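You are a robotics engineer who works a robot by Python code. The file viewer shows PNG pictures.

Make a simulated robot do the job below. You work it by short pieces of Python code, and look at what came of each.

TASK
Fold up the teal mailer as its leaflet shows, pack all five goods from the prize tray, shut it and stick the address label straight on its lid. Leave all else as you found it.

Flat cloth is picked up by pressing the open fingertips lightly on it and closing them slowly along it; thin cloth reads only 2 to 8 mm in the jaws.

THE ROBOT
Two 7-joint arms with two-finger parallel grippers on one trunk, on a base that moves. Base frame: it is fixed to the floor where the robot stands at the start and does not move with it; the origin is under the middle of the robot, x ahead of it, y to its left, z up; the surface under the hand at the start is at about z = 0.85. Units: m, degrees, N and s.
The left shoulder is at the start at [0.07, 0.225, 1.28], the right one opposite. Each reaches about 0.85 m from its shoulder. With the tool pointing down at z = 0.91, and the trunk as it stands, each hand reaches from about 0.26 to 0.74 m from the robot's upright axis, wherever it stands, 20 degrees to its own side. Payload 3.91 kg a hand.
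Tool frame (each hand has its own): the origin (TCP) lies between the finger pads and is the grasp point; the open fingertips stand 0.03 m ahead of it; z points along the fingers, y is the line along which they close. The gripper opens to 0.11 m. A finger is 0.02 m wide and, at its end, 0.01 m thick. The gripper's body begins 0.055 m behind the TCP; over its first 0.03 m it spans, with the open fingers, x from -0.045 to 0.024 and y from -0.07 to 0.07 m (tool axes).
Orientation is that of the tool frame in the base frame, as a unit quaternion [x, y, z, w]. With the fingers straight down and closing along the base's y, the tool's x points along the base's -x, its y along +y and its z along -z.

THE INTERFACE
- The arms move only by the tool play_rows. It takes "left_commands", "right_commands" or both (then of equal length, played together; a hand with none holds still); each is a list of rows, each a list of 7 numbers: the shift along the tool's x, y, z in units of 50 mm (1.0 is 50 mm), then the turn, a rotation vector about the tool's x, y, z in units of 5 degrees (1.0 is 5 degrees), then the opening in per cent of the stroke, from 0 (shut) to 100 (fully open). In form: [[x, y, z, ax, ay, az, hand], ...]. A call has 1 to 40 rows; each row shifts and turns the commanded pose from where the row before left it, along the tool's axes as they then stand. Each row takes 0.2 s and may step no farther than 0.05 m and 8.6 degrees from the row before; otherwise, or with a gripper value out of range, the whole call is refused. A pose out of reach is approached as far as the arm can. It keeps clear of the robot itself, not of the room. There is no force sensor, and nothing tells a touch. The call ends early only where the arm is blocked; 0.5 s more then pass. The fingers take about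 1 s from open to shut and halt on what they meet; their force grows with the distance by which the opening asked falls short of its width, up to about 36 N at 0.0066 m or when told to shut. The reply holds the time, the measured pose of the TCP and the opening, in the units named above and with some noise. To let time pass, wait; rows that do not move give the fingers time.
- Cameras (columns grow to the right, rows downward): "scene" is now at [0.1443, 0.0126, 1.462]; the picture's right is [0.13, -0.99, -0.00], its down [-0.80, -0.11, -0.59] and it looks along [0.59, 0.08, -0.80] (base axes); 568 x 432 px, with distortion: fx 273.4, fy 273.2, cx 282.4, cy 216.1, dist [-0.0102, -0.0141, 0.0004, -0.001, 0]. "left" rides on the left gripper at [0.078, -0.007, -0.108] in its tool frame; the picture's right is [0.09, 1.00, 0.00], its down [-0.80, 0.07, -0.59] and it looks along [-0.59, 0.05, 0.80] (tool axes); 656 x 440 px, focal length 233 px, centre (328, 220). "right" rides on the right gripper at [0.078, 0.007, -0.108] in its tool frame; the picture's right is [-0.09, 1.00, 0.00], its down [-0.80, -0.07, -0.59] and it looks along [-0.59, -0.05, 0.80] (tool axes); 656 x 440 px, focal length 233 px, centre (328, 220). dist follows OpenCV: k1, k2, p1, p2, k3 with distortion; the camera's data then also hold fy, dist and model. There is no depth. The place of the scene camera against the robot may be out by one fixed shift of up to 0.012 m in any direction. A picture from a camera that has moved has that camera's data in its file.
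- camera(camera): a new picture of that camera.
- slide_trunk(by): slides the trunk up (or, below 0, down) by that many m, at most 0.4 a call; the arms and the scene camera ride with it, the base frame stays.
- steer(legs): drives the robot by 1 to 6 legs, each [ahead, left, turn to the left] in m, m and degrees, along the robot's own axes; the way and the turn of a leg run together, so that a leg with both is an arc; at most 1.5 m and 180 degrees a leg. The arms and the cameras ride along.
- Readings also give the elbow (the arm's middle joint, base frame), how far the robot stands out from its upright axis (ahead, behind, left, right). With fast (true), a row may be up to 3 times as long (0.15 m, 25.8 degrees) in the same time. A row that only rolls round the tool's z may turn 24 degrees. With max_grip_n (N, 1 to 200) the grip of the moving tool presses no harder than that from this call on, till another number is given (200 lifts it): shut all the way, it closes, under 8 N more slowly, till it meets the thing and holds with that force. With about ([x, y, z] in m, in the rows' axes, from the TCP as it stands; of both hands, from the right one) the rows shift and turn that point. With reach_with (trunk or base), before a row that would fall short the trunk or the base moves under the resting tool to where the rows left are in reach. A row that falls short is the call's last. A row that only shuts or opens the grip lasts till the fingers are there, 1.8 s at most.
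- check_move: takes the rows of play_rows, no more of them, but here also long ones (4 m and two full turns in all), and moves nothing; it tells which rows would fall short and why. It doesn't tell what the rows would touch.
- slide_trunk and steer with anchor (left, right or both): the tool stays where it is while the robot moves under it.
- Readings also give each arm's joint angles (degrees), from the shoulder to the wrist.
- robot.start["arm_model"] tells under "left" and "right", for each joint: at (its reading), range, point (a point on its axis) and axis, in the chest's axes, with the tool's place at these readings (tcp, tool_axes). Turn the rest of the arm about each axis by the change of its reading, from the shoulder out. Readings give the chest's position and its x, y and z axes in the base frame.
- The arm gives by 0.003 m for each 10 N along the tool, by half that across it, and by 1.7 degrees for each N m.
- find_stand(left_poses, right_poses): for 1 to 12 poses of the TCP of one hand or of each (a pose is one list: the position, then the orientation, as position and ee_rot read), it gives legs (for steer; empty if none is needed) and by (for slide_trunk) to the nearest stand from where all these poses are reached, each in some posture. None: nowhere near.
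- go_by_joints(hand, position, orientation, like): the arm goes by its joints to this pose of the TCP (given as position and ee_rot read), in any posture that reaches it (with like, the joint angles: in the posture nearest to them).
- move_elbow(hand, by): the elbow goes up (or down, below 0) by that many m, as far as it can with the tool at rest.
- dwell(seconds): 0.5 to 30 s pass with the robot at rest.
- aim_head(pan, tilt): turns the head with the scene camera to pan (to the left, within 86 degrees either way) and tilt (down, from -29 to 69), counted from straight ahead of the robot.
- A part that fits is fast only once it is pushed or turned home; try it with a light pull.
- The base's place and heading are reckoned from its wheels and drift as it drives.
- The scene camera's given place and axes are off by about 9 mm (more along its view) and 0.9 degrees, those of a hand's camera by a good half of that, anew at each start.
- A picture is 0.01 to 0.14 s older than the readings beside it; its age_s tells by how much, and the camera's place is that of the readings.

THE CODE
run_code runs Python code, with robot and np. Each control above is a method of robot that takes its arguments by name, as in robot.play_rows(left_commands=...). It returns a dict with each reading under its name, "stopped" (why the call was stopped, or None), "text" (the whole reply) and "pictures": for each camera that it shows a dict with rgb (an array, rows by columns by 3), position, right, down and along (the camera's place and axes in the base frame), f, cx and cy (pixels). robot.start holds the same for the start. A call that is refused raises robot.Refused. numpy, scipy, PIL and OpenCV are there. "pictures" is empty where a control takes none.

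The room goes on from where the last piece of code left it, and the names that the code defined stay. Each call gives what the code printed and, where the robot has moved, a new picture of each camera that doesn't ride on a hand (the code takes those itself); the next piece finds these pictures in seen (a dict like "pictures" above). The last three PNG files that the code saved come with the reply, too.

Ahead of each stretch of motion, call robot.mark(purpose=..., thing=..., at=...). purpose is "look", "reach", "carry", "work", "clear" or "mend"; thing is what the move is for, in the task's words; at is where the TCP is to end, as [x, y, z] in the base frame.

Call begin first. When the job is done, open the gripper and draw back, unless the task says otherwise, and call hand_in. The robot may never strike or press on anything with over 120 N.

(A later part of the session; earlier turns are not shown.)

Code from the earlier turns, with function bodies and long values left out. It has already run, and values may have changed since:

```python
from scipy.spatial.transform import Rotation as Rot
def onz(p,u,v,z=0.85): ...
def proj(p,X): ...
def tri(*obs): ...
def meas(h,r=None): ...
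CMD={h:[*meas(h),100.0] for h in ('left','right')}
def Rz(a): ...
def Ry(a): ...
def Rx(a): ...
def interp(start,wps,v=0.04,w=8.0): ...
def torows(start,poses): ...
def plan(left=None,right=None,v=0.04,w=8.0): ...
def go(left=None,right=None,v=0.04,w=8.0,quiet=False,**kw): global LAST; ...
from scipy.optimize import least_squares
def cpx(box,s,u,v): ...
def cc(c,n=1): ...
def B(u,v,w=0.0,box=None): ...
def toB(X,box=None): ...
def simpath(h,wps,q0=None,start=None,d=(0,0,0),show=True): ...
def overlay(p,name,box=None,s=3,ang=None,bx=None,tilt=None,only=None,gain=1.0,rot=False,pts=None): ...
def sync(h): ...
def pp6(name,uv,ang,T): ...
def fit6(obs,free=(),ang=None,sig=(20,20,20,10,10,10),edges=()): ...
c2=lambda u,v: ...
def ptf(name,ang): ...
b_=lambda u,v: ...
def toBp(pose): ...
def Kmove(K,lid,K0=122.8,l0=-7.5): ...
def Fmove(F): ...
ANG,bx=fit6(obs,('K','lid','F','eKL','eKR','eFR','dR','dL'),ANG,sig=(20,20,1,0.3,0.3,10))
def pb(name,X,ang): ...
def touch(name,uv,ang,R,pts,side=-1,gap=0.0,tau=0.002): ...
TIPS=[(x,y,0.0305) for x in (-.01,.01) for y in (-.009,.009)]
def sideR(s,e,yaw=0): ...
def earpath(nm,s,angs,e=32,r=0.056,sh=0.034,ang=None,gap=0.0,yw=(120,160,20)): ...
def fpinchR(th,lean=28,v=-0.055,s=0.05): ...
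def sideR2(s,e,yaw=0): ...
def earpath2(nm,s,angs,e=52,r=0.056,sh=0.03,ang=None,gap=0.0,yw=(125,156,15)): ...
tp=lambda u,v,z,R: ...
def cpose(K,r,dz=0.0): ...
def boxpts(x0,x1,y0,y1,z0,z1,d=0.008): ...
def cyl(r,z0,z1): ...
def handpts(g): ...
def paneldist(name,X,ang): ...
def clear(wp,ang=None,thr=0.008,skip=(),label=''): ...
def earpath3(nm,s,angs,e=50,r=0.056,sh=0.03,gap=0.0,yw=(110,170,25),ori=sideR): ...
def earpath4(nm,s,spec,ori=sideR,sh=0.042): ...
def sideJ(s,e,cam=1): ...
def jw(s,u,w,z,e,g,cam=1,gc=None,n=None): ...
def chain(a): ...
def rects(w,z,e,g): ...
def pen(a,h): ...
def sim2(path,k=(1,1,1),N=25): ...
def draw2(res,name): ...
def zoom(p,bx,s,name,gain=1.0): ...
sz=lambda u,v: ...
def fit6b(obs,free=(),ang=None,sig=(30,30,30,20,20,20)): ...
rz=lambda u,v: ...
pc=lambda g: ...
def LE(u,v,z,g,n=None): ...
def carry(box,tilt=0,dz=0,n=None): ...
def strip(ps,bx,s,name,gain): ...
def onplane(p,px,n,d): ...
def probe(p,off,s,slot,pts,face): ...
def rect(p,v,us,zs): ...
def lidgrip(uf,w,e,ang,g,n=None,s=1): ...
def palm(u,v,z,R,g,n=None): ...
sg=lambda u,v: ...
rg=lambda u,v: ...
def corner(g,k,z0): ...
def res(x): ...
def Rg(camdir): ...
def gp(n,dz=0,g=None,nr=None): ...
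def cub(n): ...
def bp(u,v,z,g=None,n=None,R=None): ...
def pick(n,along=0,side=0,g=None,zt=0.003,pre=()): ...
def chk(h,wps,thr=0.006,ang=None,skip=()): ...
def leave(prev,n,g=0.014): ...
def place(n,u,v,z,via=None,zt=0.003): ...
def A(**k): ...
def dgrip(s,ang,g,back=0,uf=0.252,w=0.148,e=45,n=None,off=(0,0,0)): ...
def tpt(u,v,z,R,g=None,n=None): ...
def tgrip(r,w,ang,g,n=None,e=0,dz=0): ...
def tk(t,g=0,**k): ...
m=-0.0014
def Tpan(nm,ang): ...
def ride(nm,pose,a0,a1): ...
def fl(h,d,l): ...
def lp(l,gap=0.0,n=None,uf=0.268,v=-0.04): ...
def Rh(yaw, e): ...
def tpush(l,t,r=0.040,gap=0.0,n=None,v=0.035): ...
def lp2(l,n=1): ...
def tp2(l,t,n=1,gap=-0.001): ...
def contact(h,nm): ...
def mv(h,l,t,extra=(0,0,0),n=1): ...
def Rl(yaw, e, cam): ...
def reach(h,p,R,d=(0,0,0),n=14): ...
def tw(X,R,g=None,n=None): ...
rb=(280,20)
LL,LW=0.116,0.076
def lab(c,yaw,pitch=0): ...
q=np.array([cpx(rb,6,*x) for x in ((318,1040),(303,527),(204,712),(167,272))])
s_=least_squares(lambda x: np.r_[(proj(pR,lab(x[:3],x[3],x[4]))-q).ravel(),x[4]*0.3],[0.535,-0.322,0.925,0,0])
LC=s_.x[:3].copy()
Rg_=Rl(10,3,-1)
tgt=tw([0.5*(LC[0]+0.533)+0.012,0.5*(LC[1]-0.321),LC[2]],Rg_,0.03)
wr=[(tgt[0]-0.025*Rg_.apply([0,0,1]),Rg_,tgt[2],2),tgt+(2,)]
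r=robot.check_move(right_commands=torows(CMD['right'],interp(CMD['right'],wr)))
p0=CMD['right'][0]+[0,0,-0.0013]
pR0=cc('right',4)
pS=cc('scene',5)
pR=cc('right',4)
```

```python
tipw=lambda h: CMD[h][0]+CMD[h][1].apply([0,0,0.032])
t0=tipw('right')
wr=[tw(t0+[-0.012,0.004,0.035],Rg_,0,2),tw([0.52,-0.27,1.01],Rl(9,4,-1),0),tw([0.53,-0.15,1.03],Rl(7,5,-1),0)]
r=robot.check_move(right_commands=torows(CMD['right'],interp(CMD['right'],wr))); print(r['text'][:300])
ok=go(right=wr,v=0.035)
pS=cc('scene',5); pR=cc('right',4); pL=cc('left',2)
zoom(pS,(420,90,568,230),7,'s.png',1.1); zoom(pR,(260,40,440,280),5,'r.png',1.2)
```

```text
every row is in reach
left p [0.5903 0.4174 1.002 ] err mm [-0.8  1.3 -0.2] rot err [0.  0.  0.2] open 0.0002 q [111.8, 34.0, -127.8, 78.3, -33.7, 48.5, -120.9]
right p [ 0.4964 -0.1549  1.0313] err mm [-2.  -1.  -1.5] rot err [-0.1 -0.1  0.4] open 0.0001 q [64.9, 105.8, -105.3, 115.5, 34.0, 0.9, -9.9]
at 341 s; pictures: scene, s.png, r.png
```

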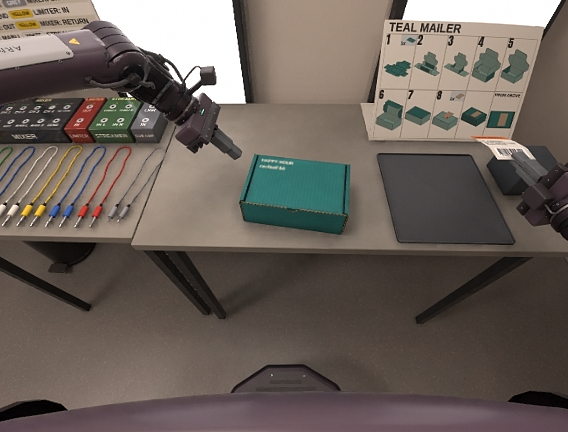

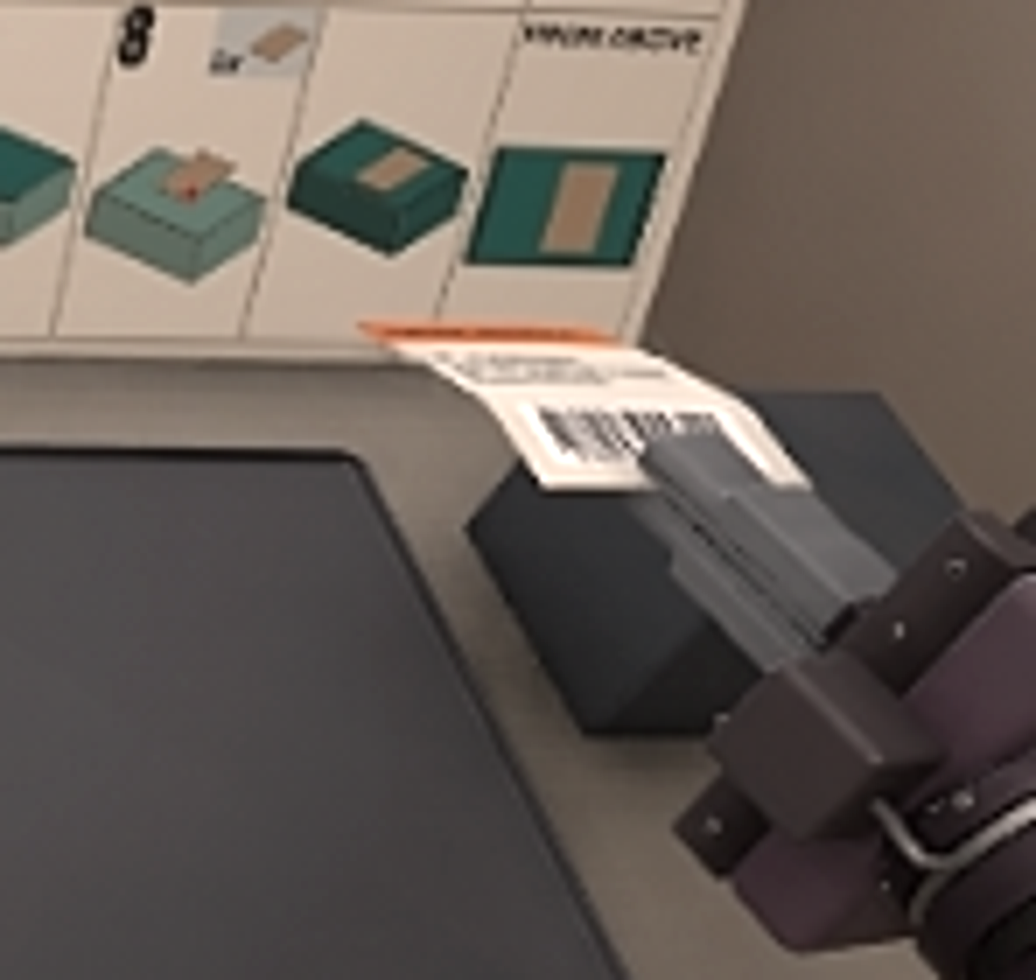

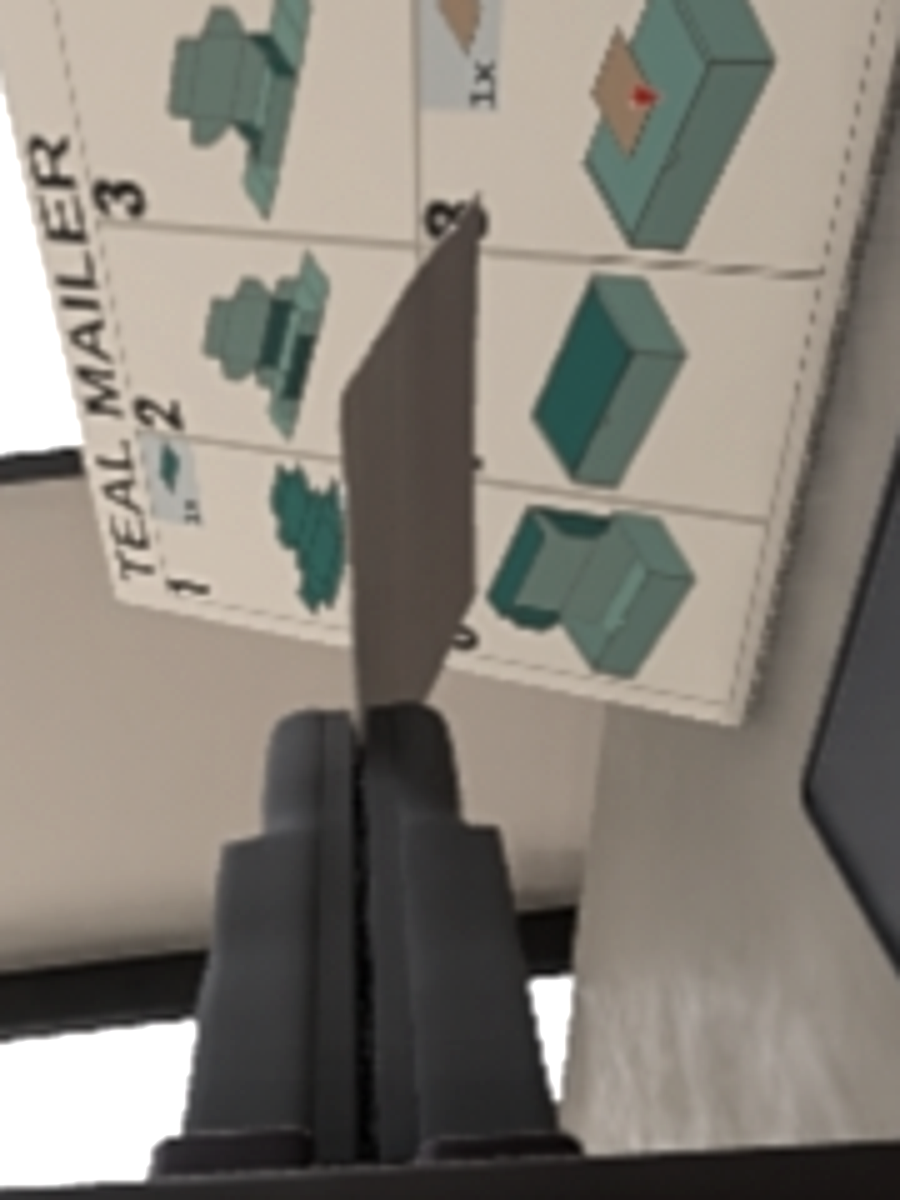

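```python
sb=(420,90); rb=(260,40)
Pm,Rm_=meas('right'); tt=lambda X: np.round(Rm_.inv().apply(X-Pm),4)
FR,r2=tri((pS,*cpx(sb,7,603,330)),(pR,*cpx(rb,5,478,197))); FL,r3=tri((pS,*cpx(sb,7,359,324)),(pR,*cpx(rb,5,473,598)))
print(tt(FR),r2,tt(FL),r3,np.linalg.norm(FR-FL))
# label model in the tool frame: near-edge centre (x,z), yaw about tool y, two droops
SEG=LL/3
def labT(x):
    cx,cz,psi,b0,b1,b2=x; d=np.array([np.sin(np.radians(psi)),0,np.cos(np.radians(psi))]); w=np.array([np.cos(np.radians(psi)),0,-np.sin(np.radians(psi))]); dn=np.array([0,1.,0])
    c=np.array([cx,0,cz]); out=[c]; a=0
    for b in (b0,b1,b2):
        a+=np.radians(b); c=c+SEG*(d*np.cos(a)+dn*np.sin(a)); out.append(c)
    return np.array([[c-w*LW/2,c+w*LW/2] for c in out])   # [row][left,right]
print('tool y in world',Rm_.apply([0,1,0]))
ob=[(pS,3,0,cpx(sb,7,359,324)),(pS,3,1,cpx(sb,7,603,330)),(pS,0,0,cpx(sb,7,543,487)),(pS,0,1,cpx(sb,7,811,490)),(pR,3,1,cpx(rb,5,478,197)),(pR,3,0,cpx(rb,5,473,598)),(pR,1,1,cpx(rb,5,341,398)),(pR,2,1,cpx(rb,5,412,275))]
def res(x):
    L=labT(x[:6]); return np.r_[np.ravel([proj(p,(Pm+Rm_.apply(L[i,j]))[None])[0]+(x[6:8] if p is pS else 0)-q for p,i,j,q in ob]),x[6:8]*0.2]
s_=least_squares(res,[0,0.018,10,0,15,5,0,0],loss='soft_l1'); print(np.round(s_.x,4),np.round(s_.fun,1)); LX=s_.x[:6]; print(np.round(labT(LX),4))
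```

```text
[0.0551 0.023  0.1142] [0.0009270041437146179, 0.0009270041437146135] [-0.0186  0.0234  0.131 ] [0.0019283607869125291, 0.0019283607869124617] 0.0755529802635952
tool y in world [-0.0852 -0.0135 -0.9963]
[-0.0035  0.0237 10.7344 -1.6157 18.4054  2.9805  1.6336  3.0884] [-0.8 -0.3 -1.8 -0.5  0.8  0.1  1.4  0.6 -0.2 -0.5  0.6 -1.4 -0.1  0.1 -0.1  1.4  0.3  0.6]
[[[-0.0409  0.      0.0308]
  [ 0.0338  0.      0.0166]]

 [[-0.0337 -0.0011  0.0687]
  [ 0.041  -0.0011  0.0546]]

 [[-0.0268  0.0101  0.1051]
  [ 0.0479  0.0101  0.091 ]]

 [[-0.02    0.0232  0.1409]
  [ 0.0547  0.0232  0.1267]]]
at 341 s; pictures: none, as the robot has not moved
```

```python
pS=cc('scene',8); pL=cc('left',6)
zoom(pS,(230,145,360,245),9,'s.png',1.5); zoom(pL,(250,0,470,215),5,'l.png',1.3)
```

```text
at 341 s; pictures: s.png, l.png
```

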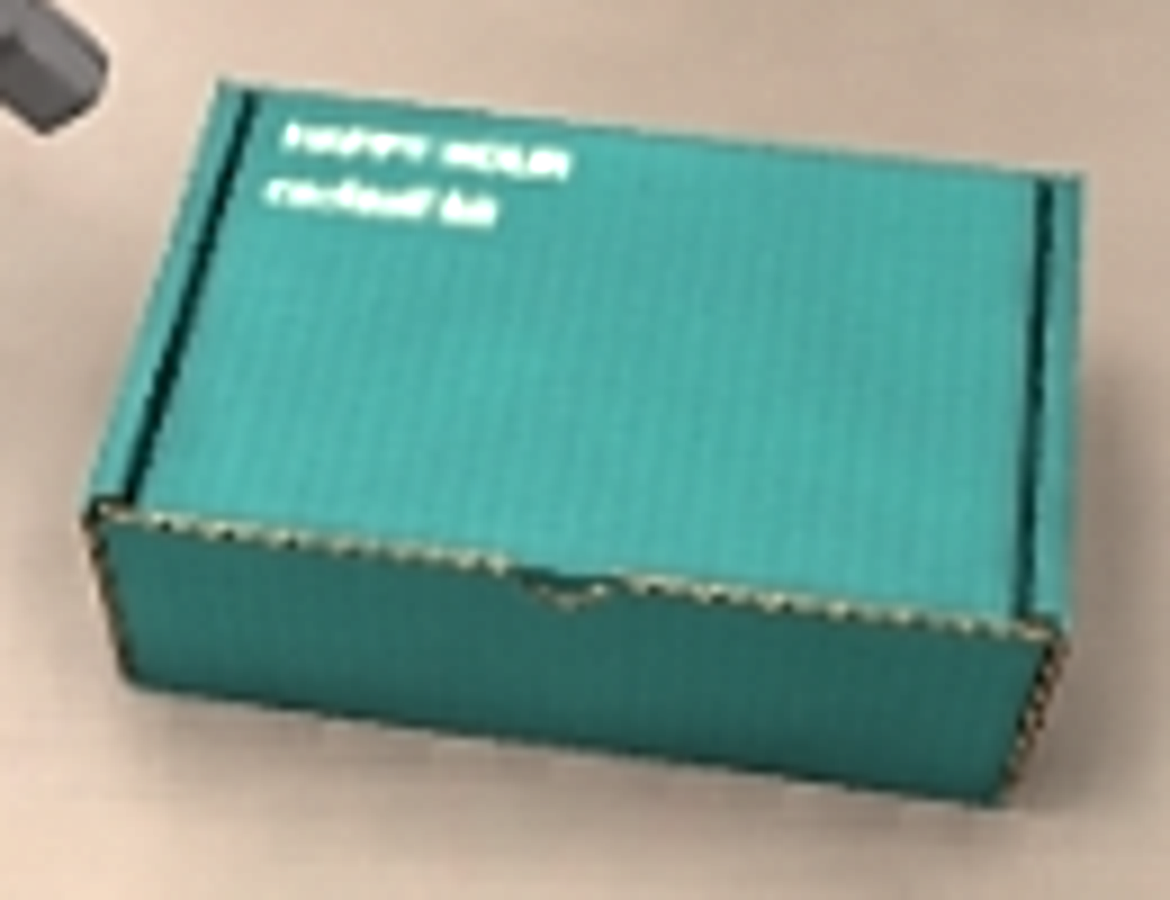

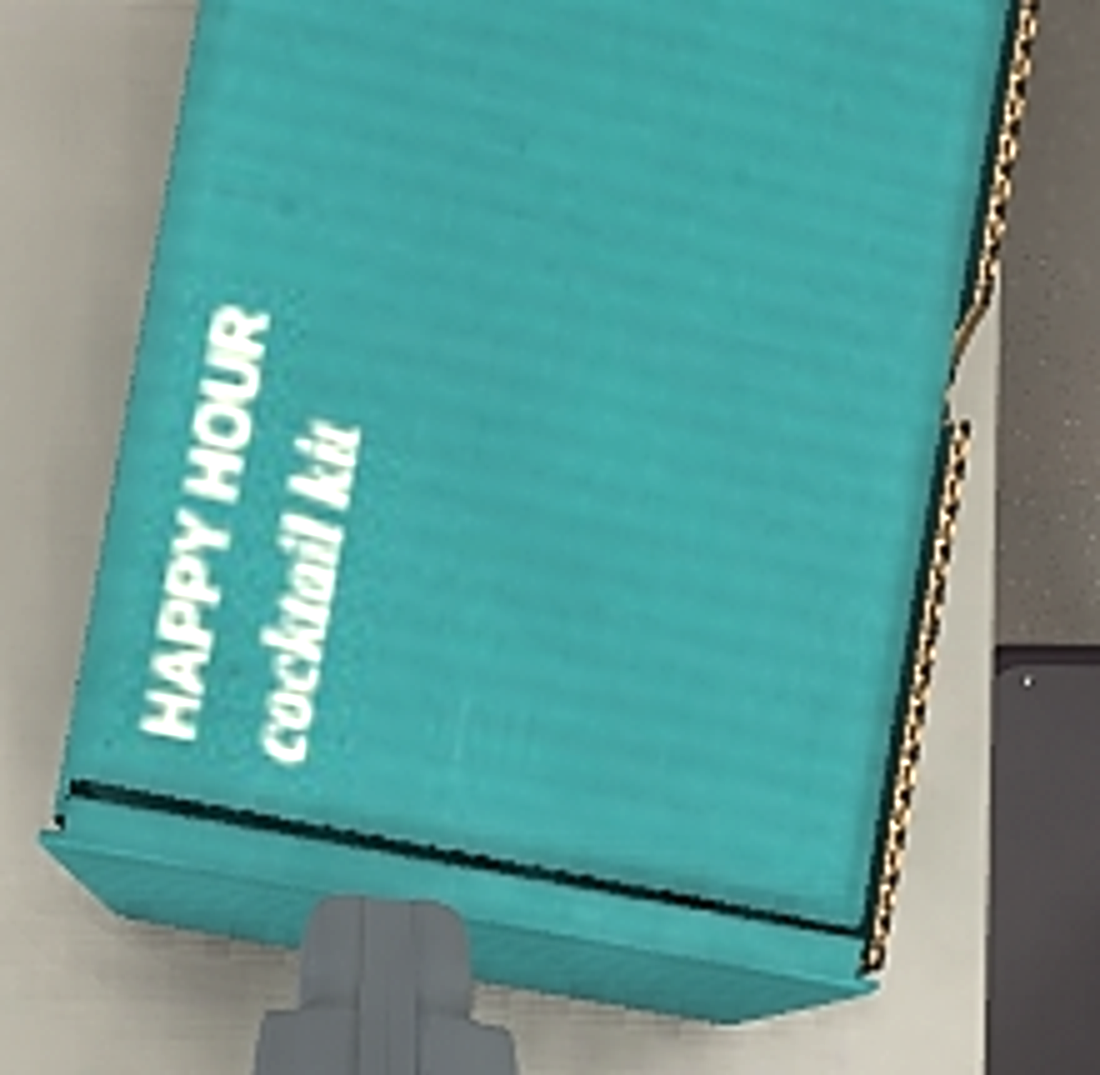

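```python
sb=(230,145); lb=(250,0)
obs=[(pS,'oL',(0.075,0.1935,m),cpx(sb,9,222,79)),(pS,'oR',(0.075,-0.1935,m),cpx(sb,9,1081,175)),(pS,'oL',(-0.075,0.1935,m),cpx(sb,9,86,508)),(pS,'oR',(-0.075,-0.1935,m),cpx(sb,9,1066,633)),
(pS,'F',(-0.074,0.1125,-0.0028),cpx(sb,9,135,684)),(pS,'F',(-0.074,-0.1125,-0.0028),cpx(sb,9,997,806)),
(pL,'oL',(0.075,0.1935,m),cpx(lb,5,40,831)),(pL,'oL',(-0.075,0.1935,m),cpx(lb,5,880,986))]
edges=[(pL,'F',(-0.152,0.1,m),(-0.152,-0.1,m),cpx(lb,5,1027,10)),(pL,'F',(-0.152,0.1,m),(-0.152,-0.1,m),cpx(lb,5,878,950)),(pL,'K',(0.152,0.1,-0.0028),(0.152,-0.1,-0.0028),cpx(lb,5,196,10)),(pL,'K',(0.152,0.1,-0.0028),(0.152,-0.1,-0.0028),cpx(lb,5,66,770))]
a4,bx4=fit6(obs,free=('K','F'),ang=ANG,edges=edges,sig=(20,20,20,0.1,0.1,10))
for nm,o in {'BL':((pS,*cpx(sb,9,222,79)),(pL,*cpx(lb,5,40,831))),'FL':((pS,*cpx(sb,9,86,508)),(pL,*cpx(lb,5,880,986))),'H':((pS,*cpx(sb,9,568,178)),(pL,*cpx(lb,5,270,311))),'lidFL':((pS,*cpx(sb,9,136,505)),(pL,*cpx(lb,5,862,928)))}.items():
    X,r=tri(*o); print(nm,np.round(toB(X),4),np.round(r,4))
```

```text
c [0.5534 0.269  0.8523] roll,pitch [0. 0.] yaw -10.3 {'K': 91.2, 'F': 90.2} res [0.5, -0.5, -0.1, -0.6, 0.1, -0.3, -0.7, -0.2, 0.5, 0.2, -0.6, -0.3, 1.0, 0.4, -0.2, -0.6, -0.2, 0.2, -0.6, 0.5]
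BL [0.0778 0.1134 0.0757] [0.0011 0.0011]
FL [-0.0732  0.1148  0.0763] [0.0001 0.0001]
H [0.0533 0.0149 0.076 ] [0.0006 0.0006]
lidFL [-0.0692  0.1041  0.0741] [0.0005 0.0005]
at 341 s; pictures: none, as the robot has not moved
```

```python
BOX=[np.array([0.5534,0.269,0.852]),-10.3]; ANG.update(K=91,F=90,lid=89.5)
uhat=Rz(BOX[1]).apply([1,0,0]); vhat=Rz(BOX[1]).apply([0,1,0]); ZL=0.077
NT=np.array([LX[0],0,LX[1]]); PSI=LX[2]
def lpose(u,v,z,e,g=0,n=None,dy=0):
    R=Rot.from_rotvec(np.radians(e)*vhat)*Rl(BOX[1]+PSI+dy,0,-1); return (B(u,v,z)-R.apply(NT),R,pc(g))+((n,) if n else ())
hov=lpose(-0.0497,-0.020,0.124,6)
print(np.round([toB(hov[0]+hov[1].apply(x)) for x in labT(LX).reshape(-1,3)],4))
wr=[tw([0.535,0.0,1.015],Rl(4,5,-1),0),lpose(-0.045,-0.10,0.142,6),lpose(-0.049,-0.028,0.130,6),hov+(2,)]
rest=[lpose(-0.0497,-0.02,0.112,6),lpose(-0.0545,-0.02,0.091,13),lpose(-0.085,-0.022,0.097,13,0.008),lpose(-0.09,-0.12,0.12,13,0.008)]
r=robot.check_move(right_commands=torows(CMD['right'],interp(CMD['right'],wr+rest,v=0.035))); print(r['text'][:400])
simpath('right',wr+rest); chk('right',wr+rest,thr=0.004)
if 'every row' in r['text']:
    robot.mark(purpose='carry',thing='address label',at=list(rest[1][0]))
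    ok=go(right=wr,v=0.035)
    pS=cc('scene',6); pR=cc('right',4); pL=cc('left',4)
    Pm,Rm_=meas('right'); LP=Pm+Rm_.apply(labT(LX).reshape(-1,3))
    overlay(pS,'s.png',bx=(230,145,360,245),s=9,only=['lid'],pts=LP,gain=1.1); overlay(pR,'r.png',s=2,only=['lid','F'],pts=LP); overlay(pL,'l.png',s=2,only=['lid','F'],pts=LP)
```

```text
[[-0.0497  0.018   0.124 ]
 [-0.0497 -0.058   0.124 ]
 [-0.0111  0.018   0.121 ]
 [-0.0111 -0.058   0.121 ]
 [ 0.0245  0.018   0.1061]
 [ 0.0245 -0.058   0.1061]
 [ 0.0593  0.018   0.0893]
 [ 0.0593 -0.058   0.0893]]
every row is in reach
right [ 0.503 -0.002  1.018] q [  63.   87. -110.  129.   48.  -27.  -29.] err 0.0mm 0.0deg elbow [ 0.1  -0.22  1.19] wrist [ 0.31 -0.02  1.03]
right [0.468 0.175 0.996] q [ 24.  42. -82. 129.  80. -35. -84.] err 0.0mm 0.0deg elbow [ 0.17 -0.11  1.  ] wrist [0.28 0.17 1.02]
right [0.477 0.246 0.984] q [ 20.  25. -78. 119.  81. -32. -92.] err 0.0mm 0.0deg elbow [ 0.17 -0.03  0.95] wrist [0.29 0.24 1.  ]
right [0.477 0.254 0.978] q [ 20.  24. -79. 117.  81. -31. -92.] err 0.0mm 0.0deg elbow [ 0.17 -0.03  0.95] wrist [0.29 0.25 1.  ]
right [0.477 0.254 0.966] q [ 20.  24. -79. 115.  80. -31. -90.] err 0.0mm 0.0deg elbow [ 0.17 -0.03  0.95] wrist [0.29 0.25 0.99]
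right [0.473 0.255 0.948] q [ 19.  24. -78. 116.  79. -37. -90.] err 0.0mm 0.0deg elbow [ 0.16 -0.03  0.95] wrist [0.29 0.25 0.99]
right [0.443 0.259 0.954] q [ 11.  21. -76. 120.  81. -31. -97.] err 0.0mm 0.0deg elbow [ 0.13 -0.02  0.93] wrist [0.26 0.26 1.  ]
right [0.42  0.163 0.977] q [  8.  44. -74. 136.  79. -33. -89.] err 0.0mm 0.0deg elbow [ 0.11 -0.12  0.99] wrist [0.23 0.16 1.02]
14 [-0.048 -0.022  0.089] ['tips-lid 3', 'shanks-F 0', 'shanks-lid 1', 'shanks-tuck 2']
left p [0.5906 0.4193 1.002 ] err mm [-0.5  3.2 -0.2] rot err [-0.1 -0.1  0.3] open 0.0002 q [111.8, 34.0, -127.8, 78.4, -33.7, 48.4, -120.9]
right p [0.4761 0.2542 0.9731] err mm [-1.3 -0.3 -5.3] rot err [-0.5  0.  -0. ] open 0.0002 q [14.4, 23.1, -73.9, 118.0, 76.9, -27.6, -93.5]
at 345 s; pictures: scene, s.png, r.png, l.png
```

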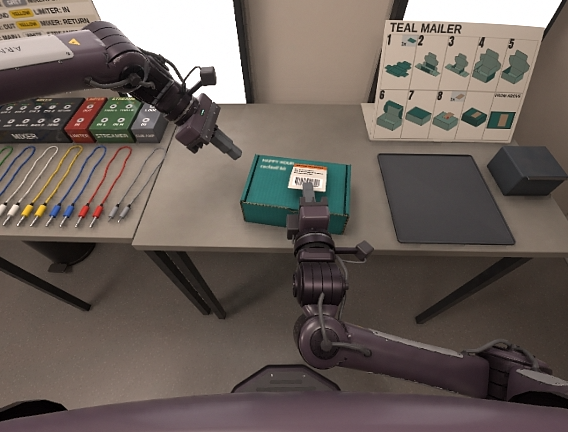

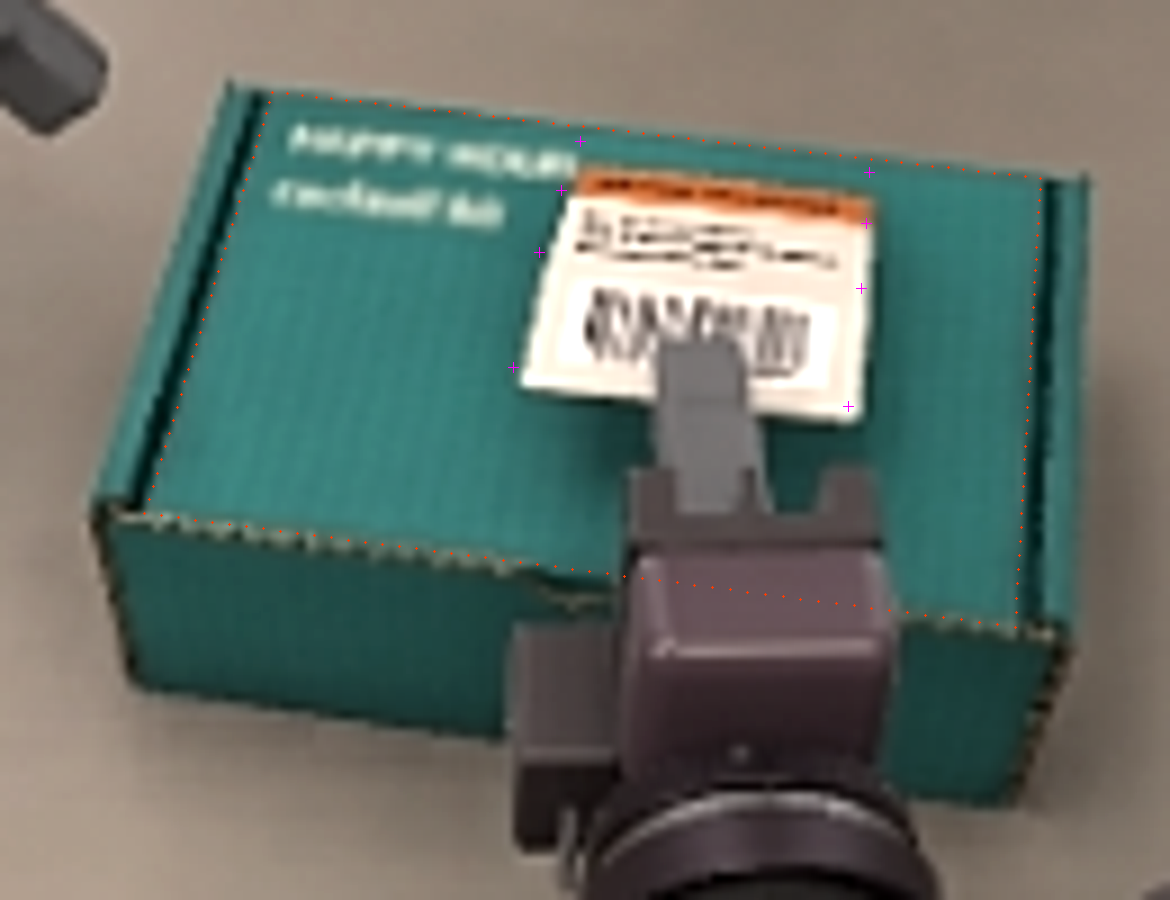

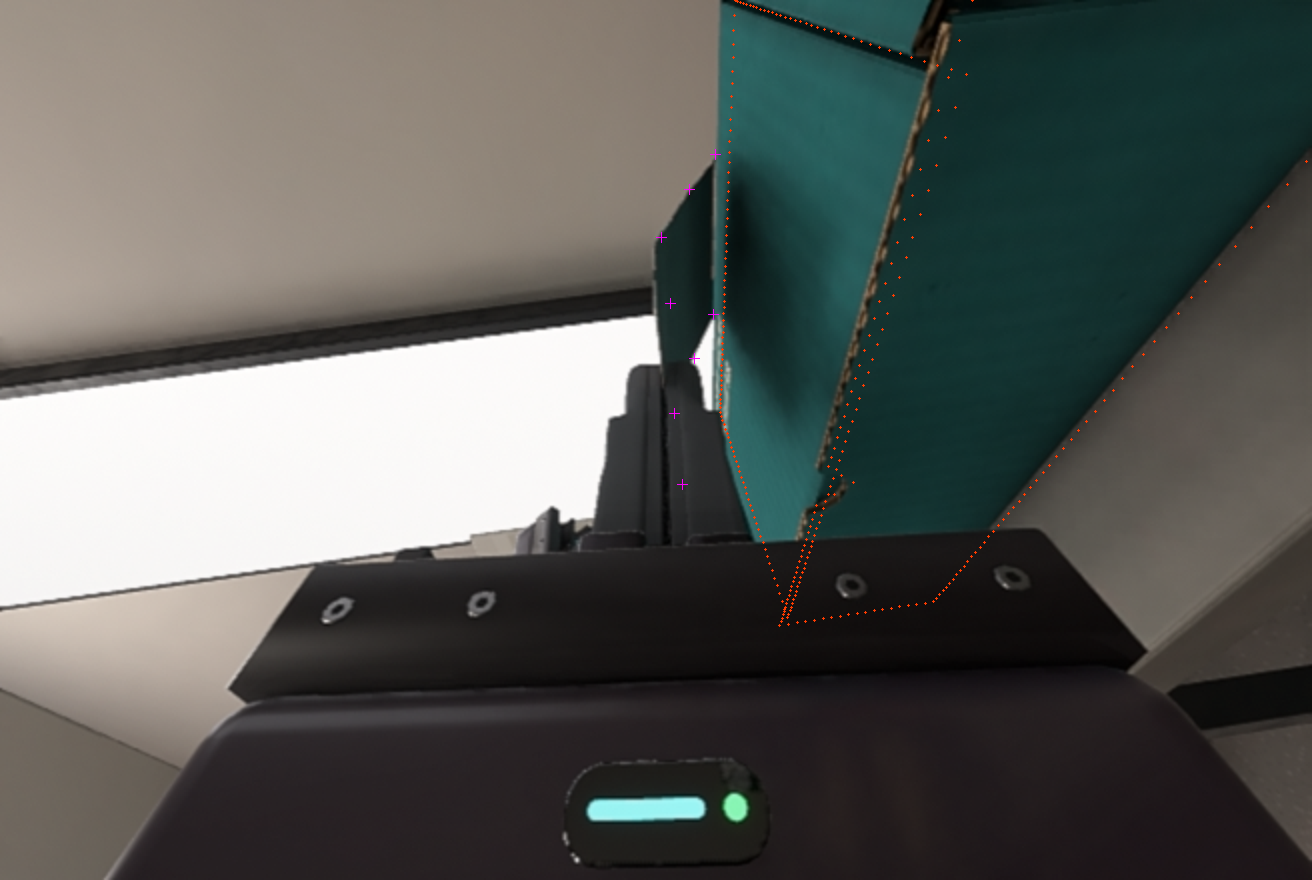

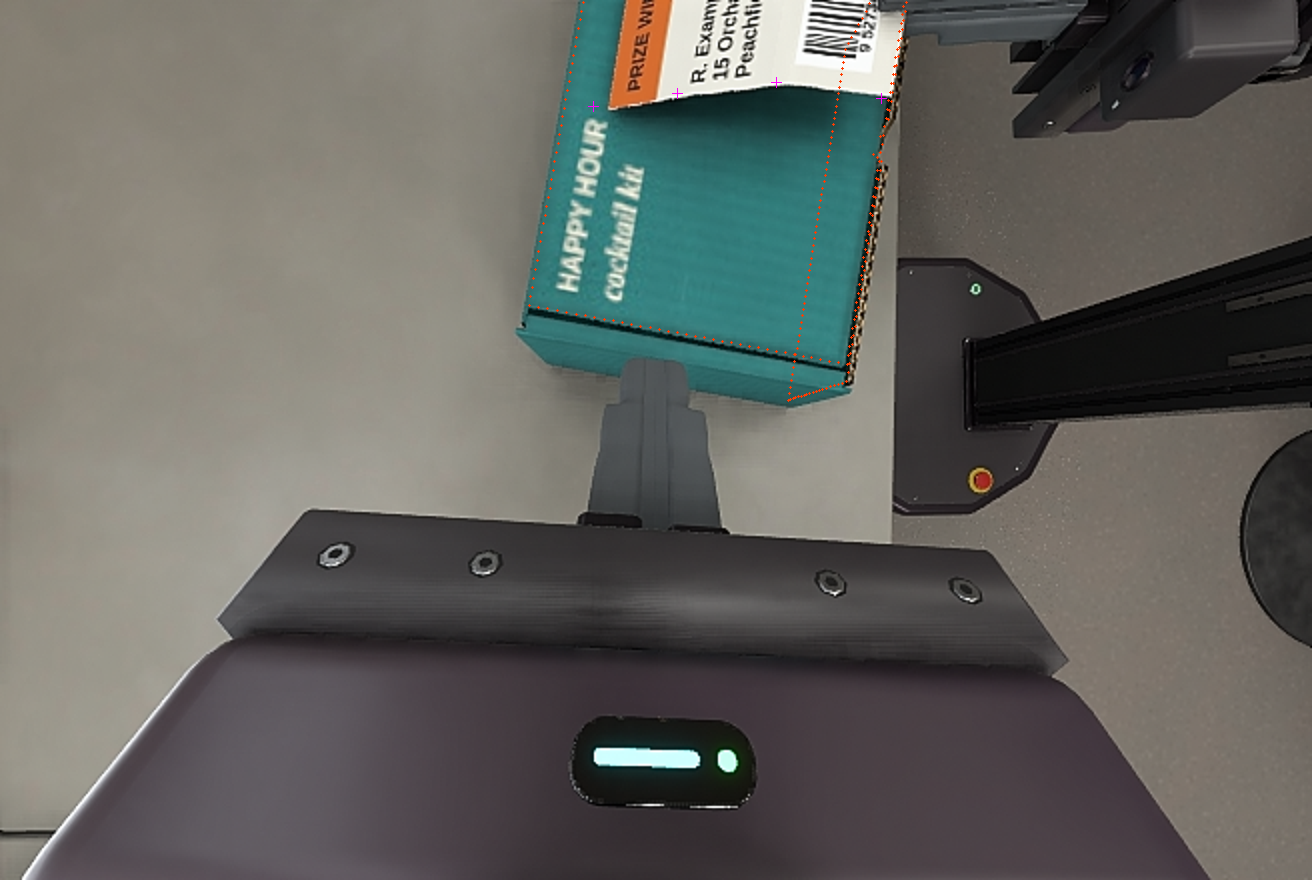

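```python
pS=cc('scene',10); pR=cc('right',5); pL=cc('left',6)
zoom(pS,(280,155,335,200),20,'s.png',1.0); zoom(pL,(270,0,470,70),6,'l.png',1.0); zoom(pR,(310,60,400,210),7,'r.png',2.0)
```

```text
at 345 s; pictures: s.png, l.png, r.png
```

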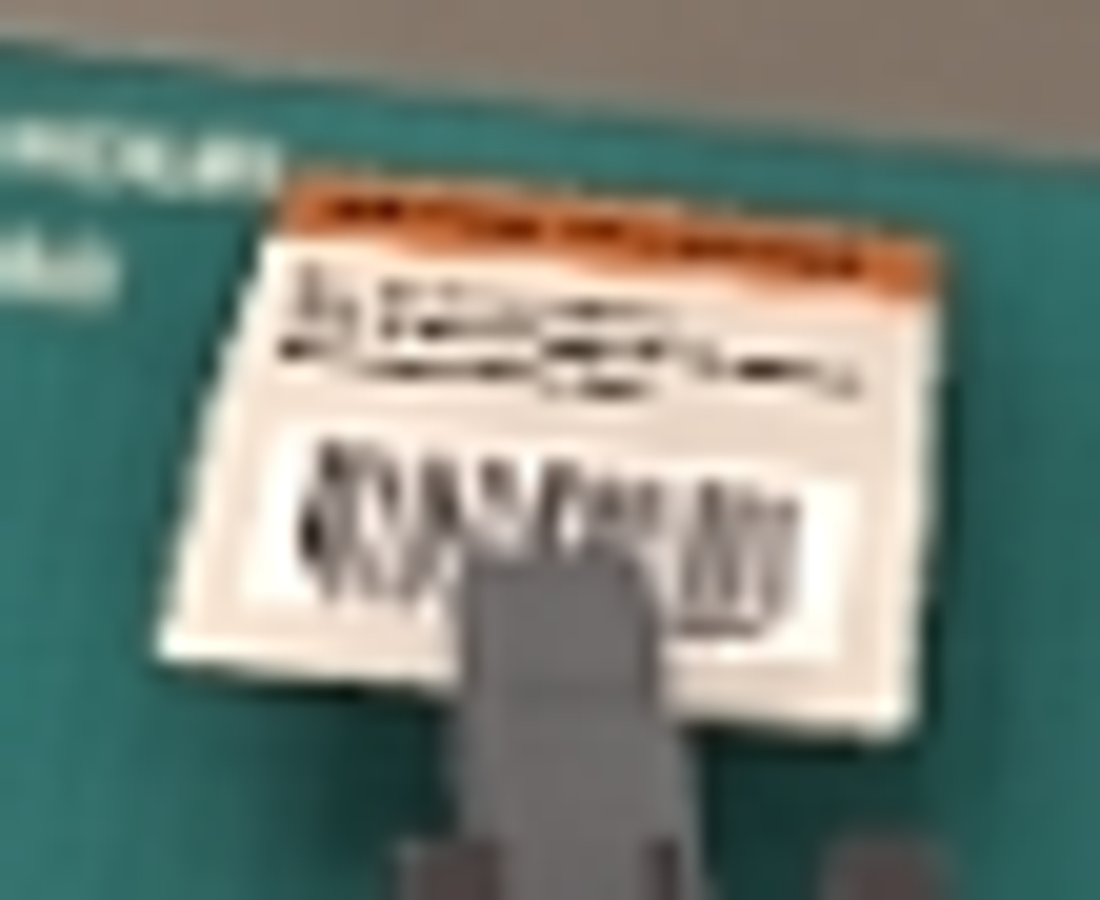

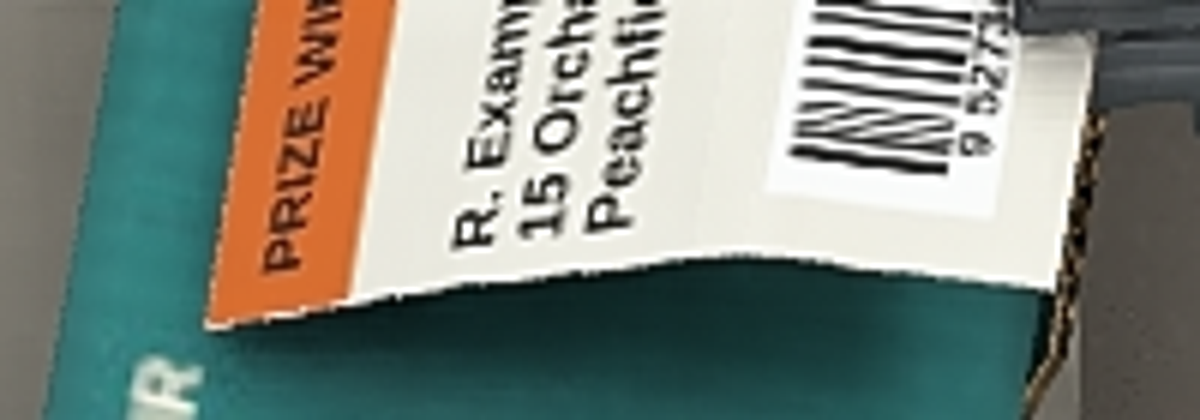

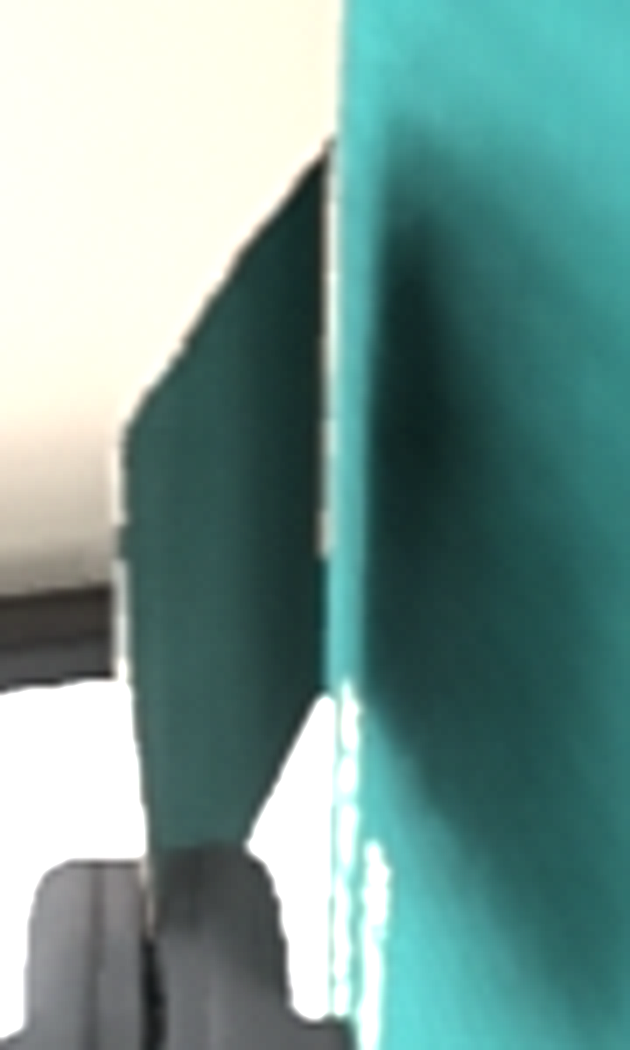

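```python
sb=(280,155); lb=(270,0)
def labB(x):
    u,v,z,yaw,roll,b0,b1,b2=x; R=Rz(yaw)*Rx(roll); c=np.zeros(3); out=[c]; a=0
    for b in (b0,b1,b2):
        a+=np.radians(b); c=c+SEG*np.array([np.cos(a),0,-np.sin(a)]); out.append(c)
    return np.array([[B(*(np.array([u,v,z])+R.apply(c+[0,s*LW/2,0]))) for s in (1,-1)] for c in out])
def fitlab(ob,ed,x0,pri=lambda x: []):
    def res(x):
        L=labB(x); r=list(np.ravel([proj(p,L[i,j][None])[0]-q for p,i,j,q in ob]))
        for p,a_,b_,q in ed:
            w=proj(p,np.array([L[a_],L[b_]])); d=w[1]-w[0]; r.append((d[0]*(q[1]-w[0][1])-d[1]*(q[0]-w[0][0]))/np.linalg.norm(d))
        return np.r_[r,pri(x)]
    s=least_squares(res,x0,loss='soft_l1',x_scale=[.001]*3+[1]*5); print(np.round(s.x,4),np.round(s.fun,1)); print(np.round([toB(X) for X in labB(s.x).reshape(-1,3)],4).tolist()); return s.x
ob=[(pS,3,0,cpx(sb,20,290,168)),(pS,3,1,cpx(sb,20,945,240)),(pS,0,0,cpx(sb,20,153,656)),(pS,0,1,cpx(sb,20,912,738)),(pL,3,0,cpx(lb,6,205,330)),(pL,0,0,cpx(lb,6,1055,293)),(pL,1,0,cpx(lb,6,745,254))]
ed=[(pL,(3,0),(3,1),cpx(lb,6,257,5)),(pL,(0,0),(0,1),cpx(lb,6,1099,38))]
xl=fitlab(ob,ed,[-0.05,-0.02,0.12,0,0,6,18,3],lambda x:[x[4]*0.5,(x[7]-3)*0.2])
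Pm,Rm_=meas('right'); print('N by reading',np.round(toB(Pm+Rm_.apply(NT)),4),'cmd',np.round(toB(CMD['right'][0]+CMD['right'][1].apply(NT)),4))
print('back edge yaw by left cam',[np.round(toB(onz(pL,*cpx(lb,6,*q),0.852+ZL)),4) for q in ((116,5),(45,415))])
```

```text
[-0.0552 -0.0228  0.1176  0.1532 -0.8083  5.4213 18.5651  3.2153] [ 0.6  0.1 -0.  -0.2  0.2  0.2 -0.3  0.3 -0.5  0.3  0.5  0.1 -0.3 -0.2 -0.1 -0.  -0.4  0. ]
[[-0.0553, 0.0152, 0.1171], [-0.0551, -0.0608, 0.1181], [-0.0168, 0.0153, 0.1134], [-0.0166, -0.0607, 0.1145], [0.0185, 0.0152, 0.0977], [0.0187, -0.0608, 0.0988], [0.0529, 0.015, 0.08], [0.0531, -0.061, 0.0811]]
N by reading [-0.0509 -0.0205  0.1187] cmd [-0.0497 -0.02    0.124 ]
back edge yaw by left cam [array([ 0.0741, -0.0328,  0.077 ]), array([0.0738, 0.0298, 0.077 ])]
at 345 s; pictures: none, as the robot has not moved
```

```python
OF=np.array([0.0055,0.0028,0.0064])
def la(u,v,z,e,g=0,n=None): return lpose(*(np.array([u,v,z])+OF),e,g,n)
RL_=Rh(-88,55)
low=RL_.apply(TIPS); k=low[:,2]<low[:,2].min()+0.001; cpt=low[k].mean(0)
def lt(u,v,z,n=None): return (B(u,v,z)-cpt,RL_,0)+((n,) if n else ())
wr=[la(-0.049,-0.0208,0.1182,6,n=2),la(-0.049,-0.0208,0.113,6,n=2),la(-0.0533,-0.0208,0.104,10,n=2),la(-0.0548,-0.0208,0.095,14,n=3)]
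sync('left')
wl=[lt(0.034,0.05,0.112,n=5),lt(0.040,-0.018,0.092,n=4)]
Q,n=plan(wl,wr); r=robot.check_move(left_commands=torows(CMD['left'],Q['left']),right_commands=torows(CMD['right'],Q['right'])); print(r['text'][:300],n)
if 'every row' in r['text']:
    ok=go(left=wl,right=wr)
    pS=cc('scene',8); pR=cc('right',4); pL=cc('left',4)
    tg=[B(0.002+a_*LL/2,-0.0208+b_*LW/2,ZL) for a_ in(-1,1) for b_ in(-1,1)]
    overlay(pS,'s.png',bx=(230,145,360,245),s=9,only=[],pts=tg,gain=1.0); zoom(pR,(290,40,460,280),5,'r.png',2.0); overlay(pL,'l.png',s=2,only=['lid'],pts=tg)
```

```text
every row is in reach 9
left p [0.5895 0.2493 0.974 ] err mm [-1.4 -4.  -0.7] rot err [-0.  -0.1 -0.2] open 0.0002 q [104.0, 10.9, -121.6, 66.8, -32.6, 42.7, -111.8]
right p [0.4783 0.2545 0.9553] err mm [-0.4 -1.8 -3.6] rot err [-0.1 -0.1 -0.1] open 0.0002 q [8.2, 19.8, -66.1, 118.7, 71.1, -32.7, -95.2]
at 348 s; pictures: scene, s.png, r.png, l.png
```

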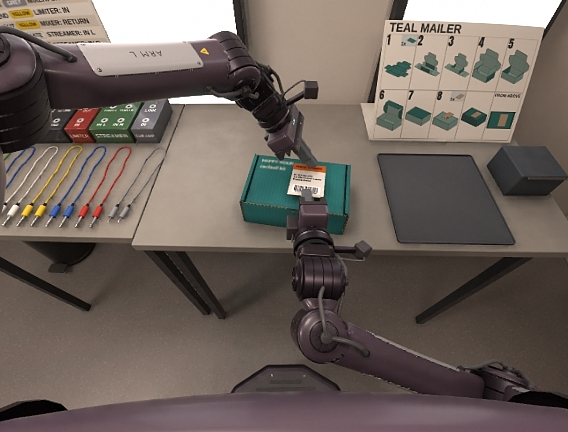

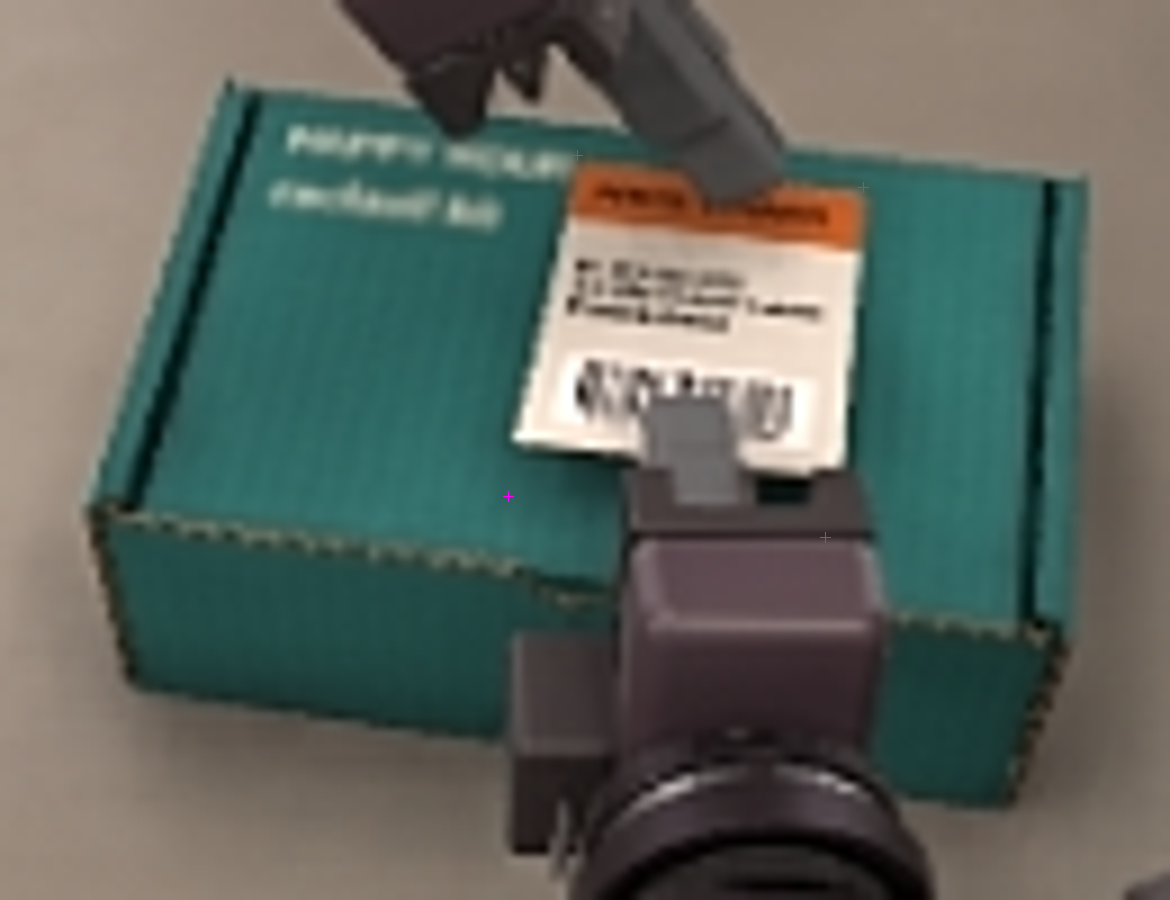

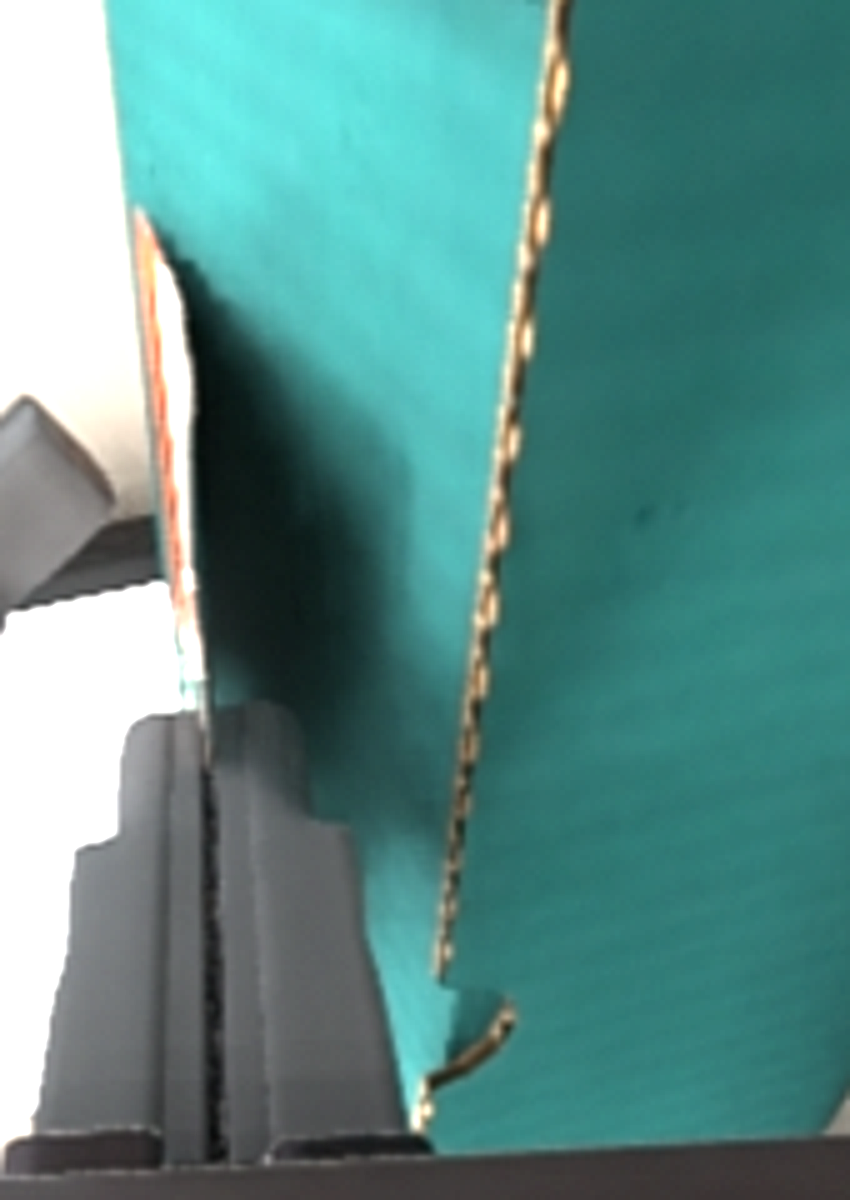

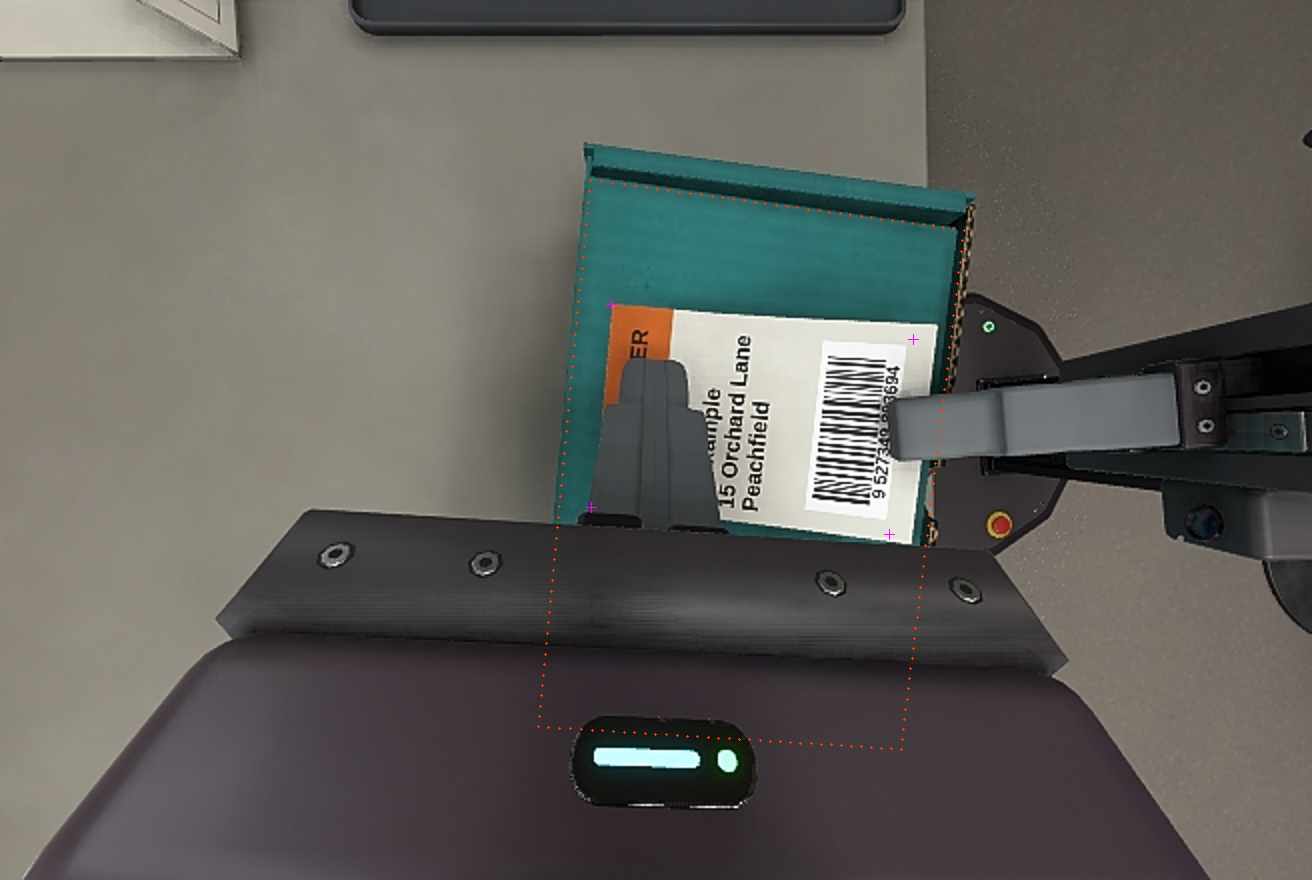

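```python
robot.mark(purpose='work',thing='address label',at=list(lt(0.040,-0.018,0.0745)[0]))
go(left=[lt(0.040,-0.018,0.080,n=1),lt(0.040,-0.018,0.0745,n=2),(None,None,None,1)])
pS=cc('scene',6); pR=cc('right',4); pL=cc('left',4)
overlay(pS,'s.png',bx=(230,145,360,245),s=9,only=[],pts=tg,gain=1.0); zoom(pR,(280,60,380,220),7,'r.png',2.0); overlay(pL,'l.png',s=4,bx=(260,50,520,290),only=['lid'],pts=tg)
```

```text
left p [0.5908 0.2492 0.9609] err mm [-0.1 -4.1  3.7] rot err [-0.3 -0.1 -0.5] open 0.0002 q [102.4, 10.6, -122.1, 66.1, -31.6, 42.1, -112.4]
right p [0.4784 0.2546 0.9554] err mm [-0.3 -1.7 -3.5] rot err [-0.1 -0.2  0. ] open 0.0002 q [8.2, 19.9, -66.0, 118.6, 70.9, -32.8, -94.9]
at 349 s; pictures: scene, s.png, r.png, l.png
```

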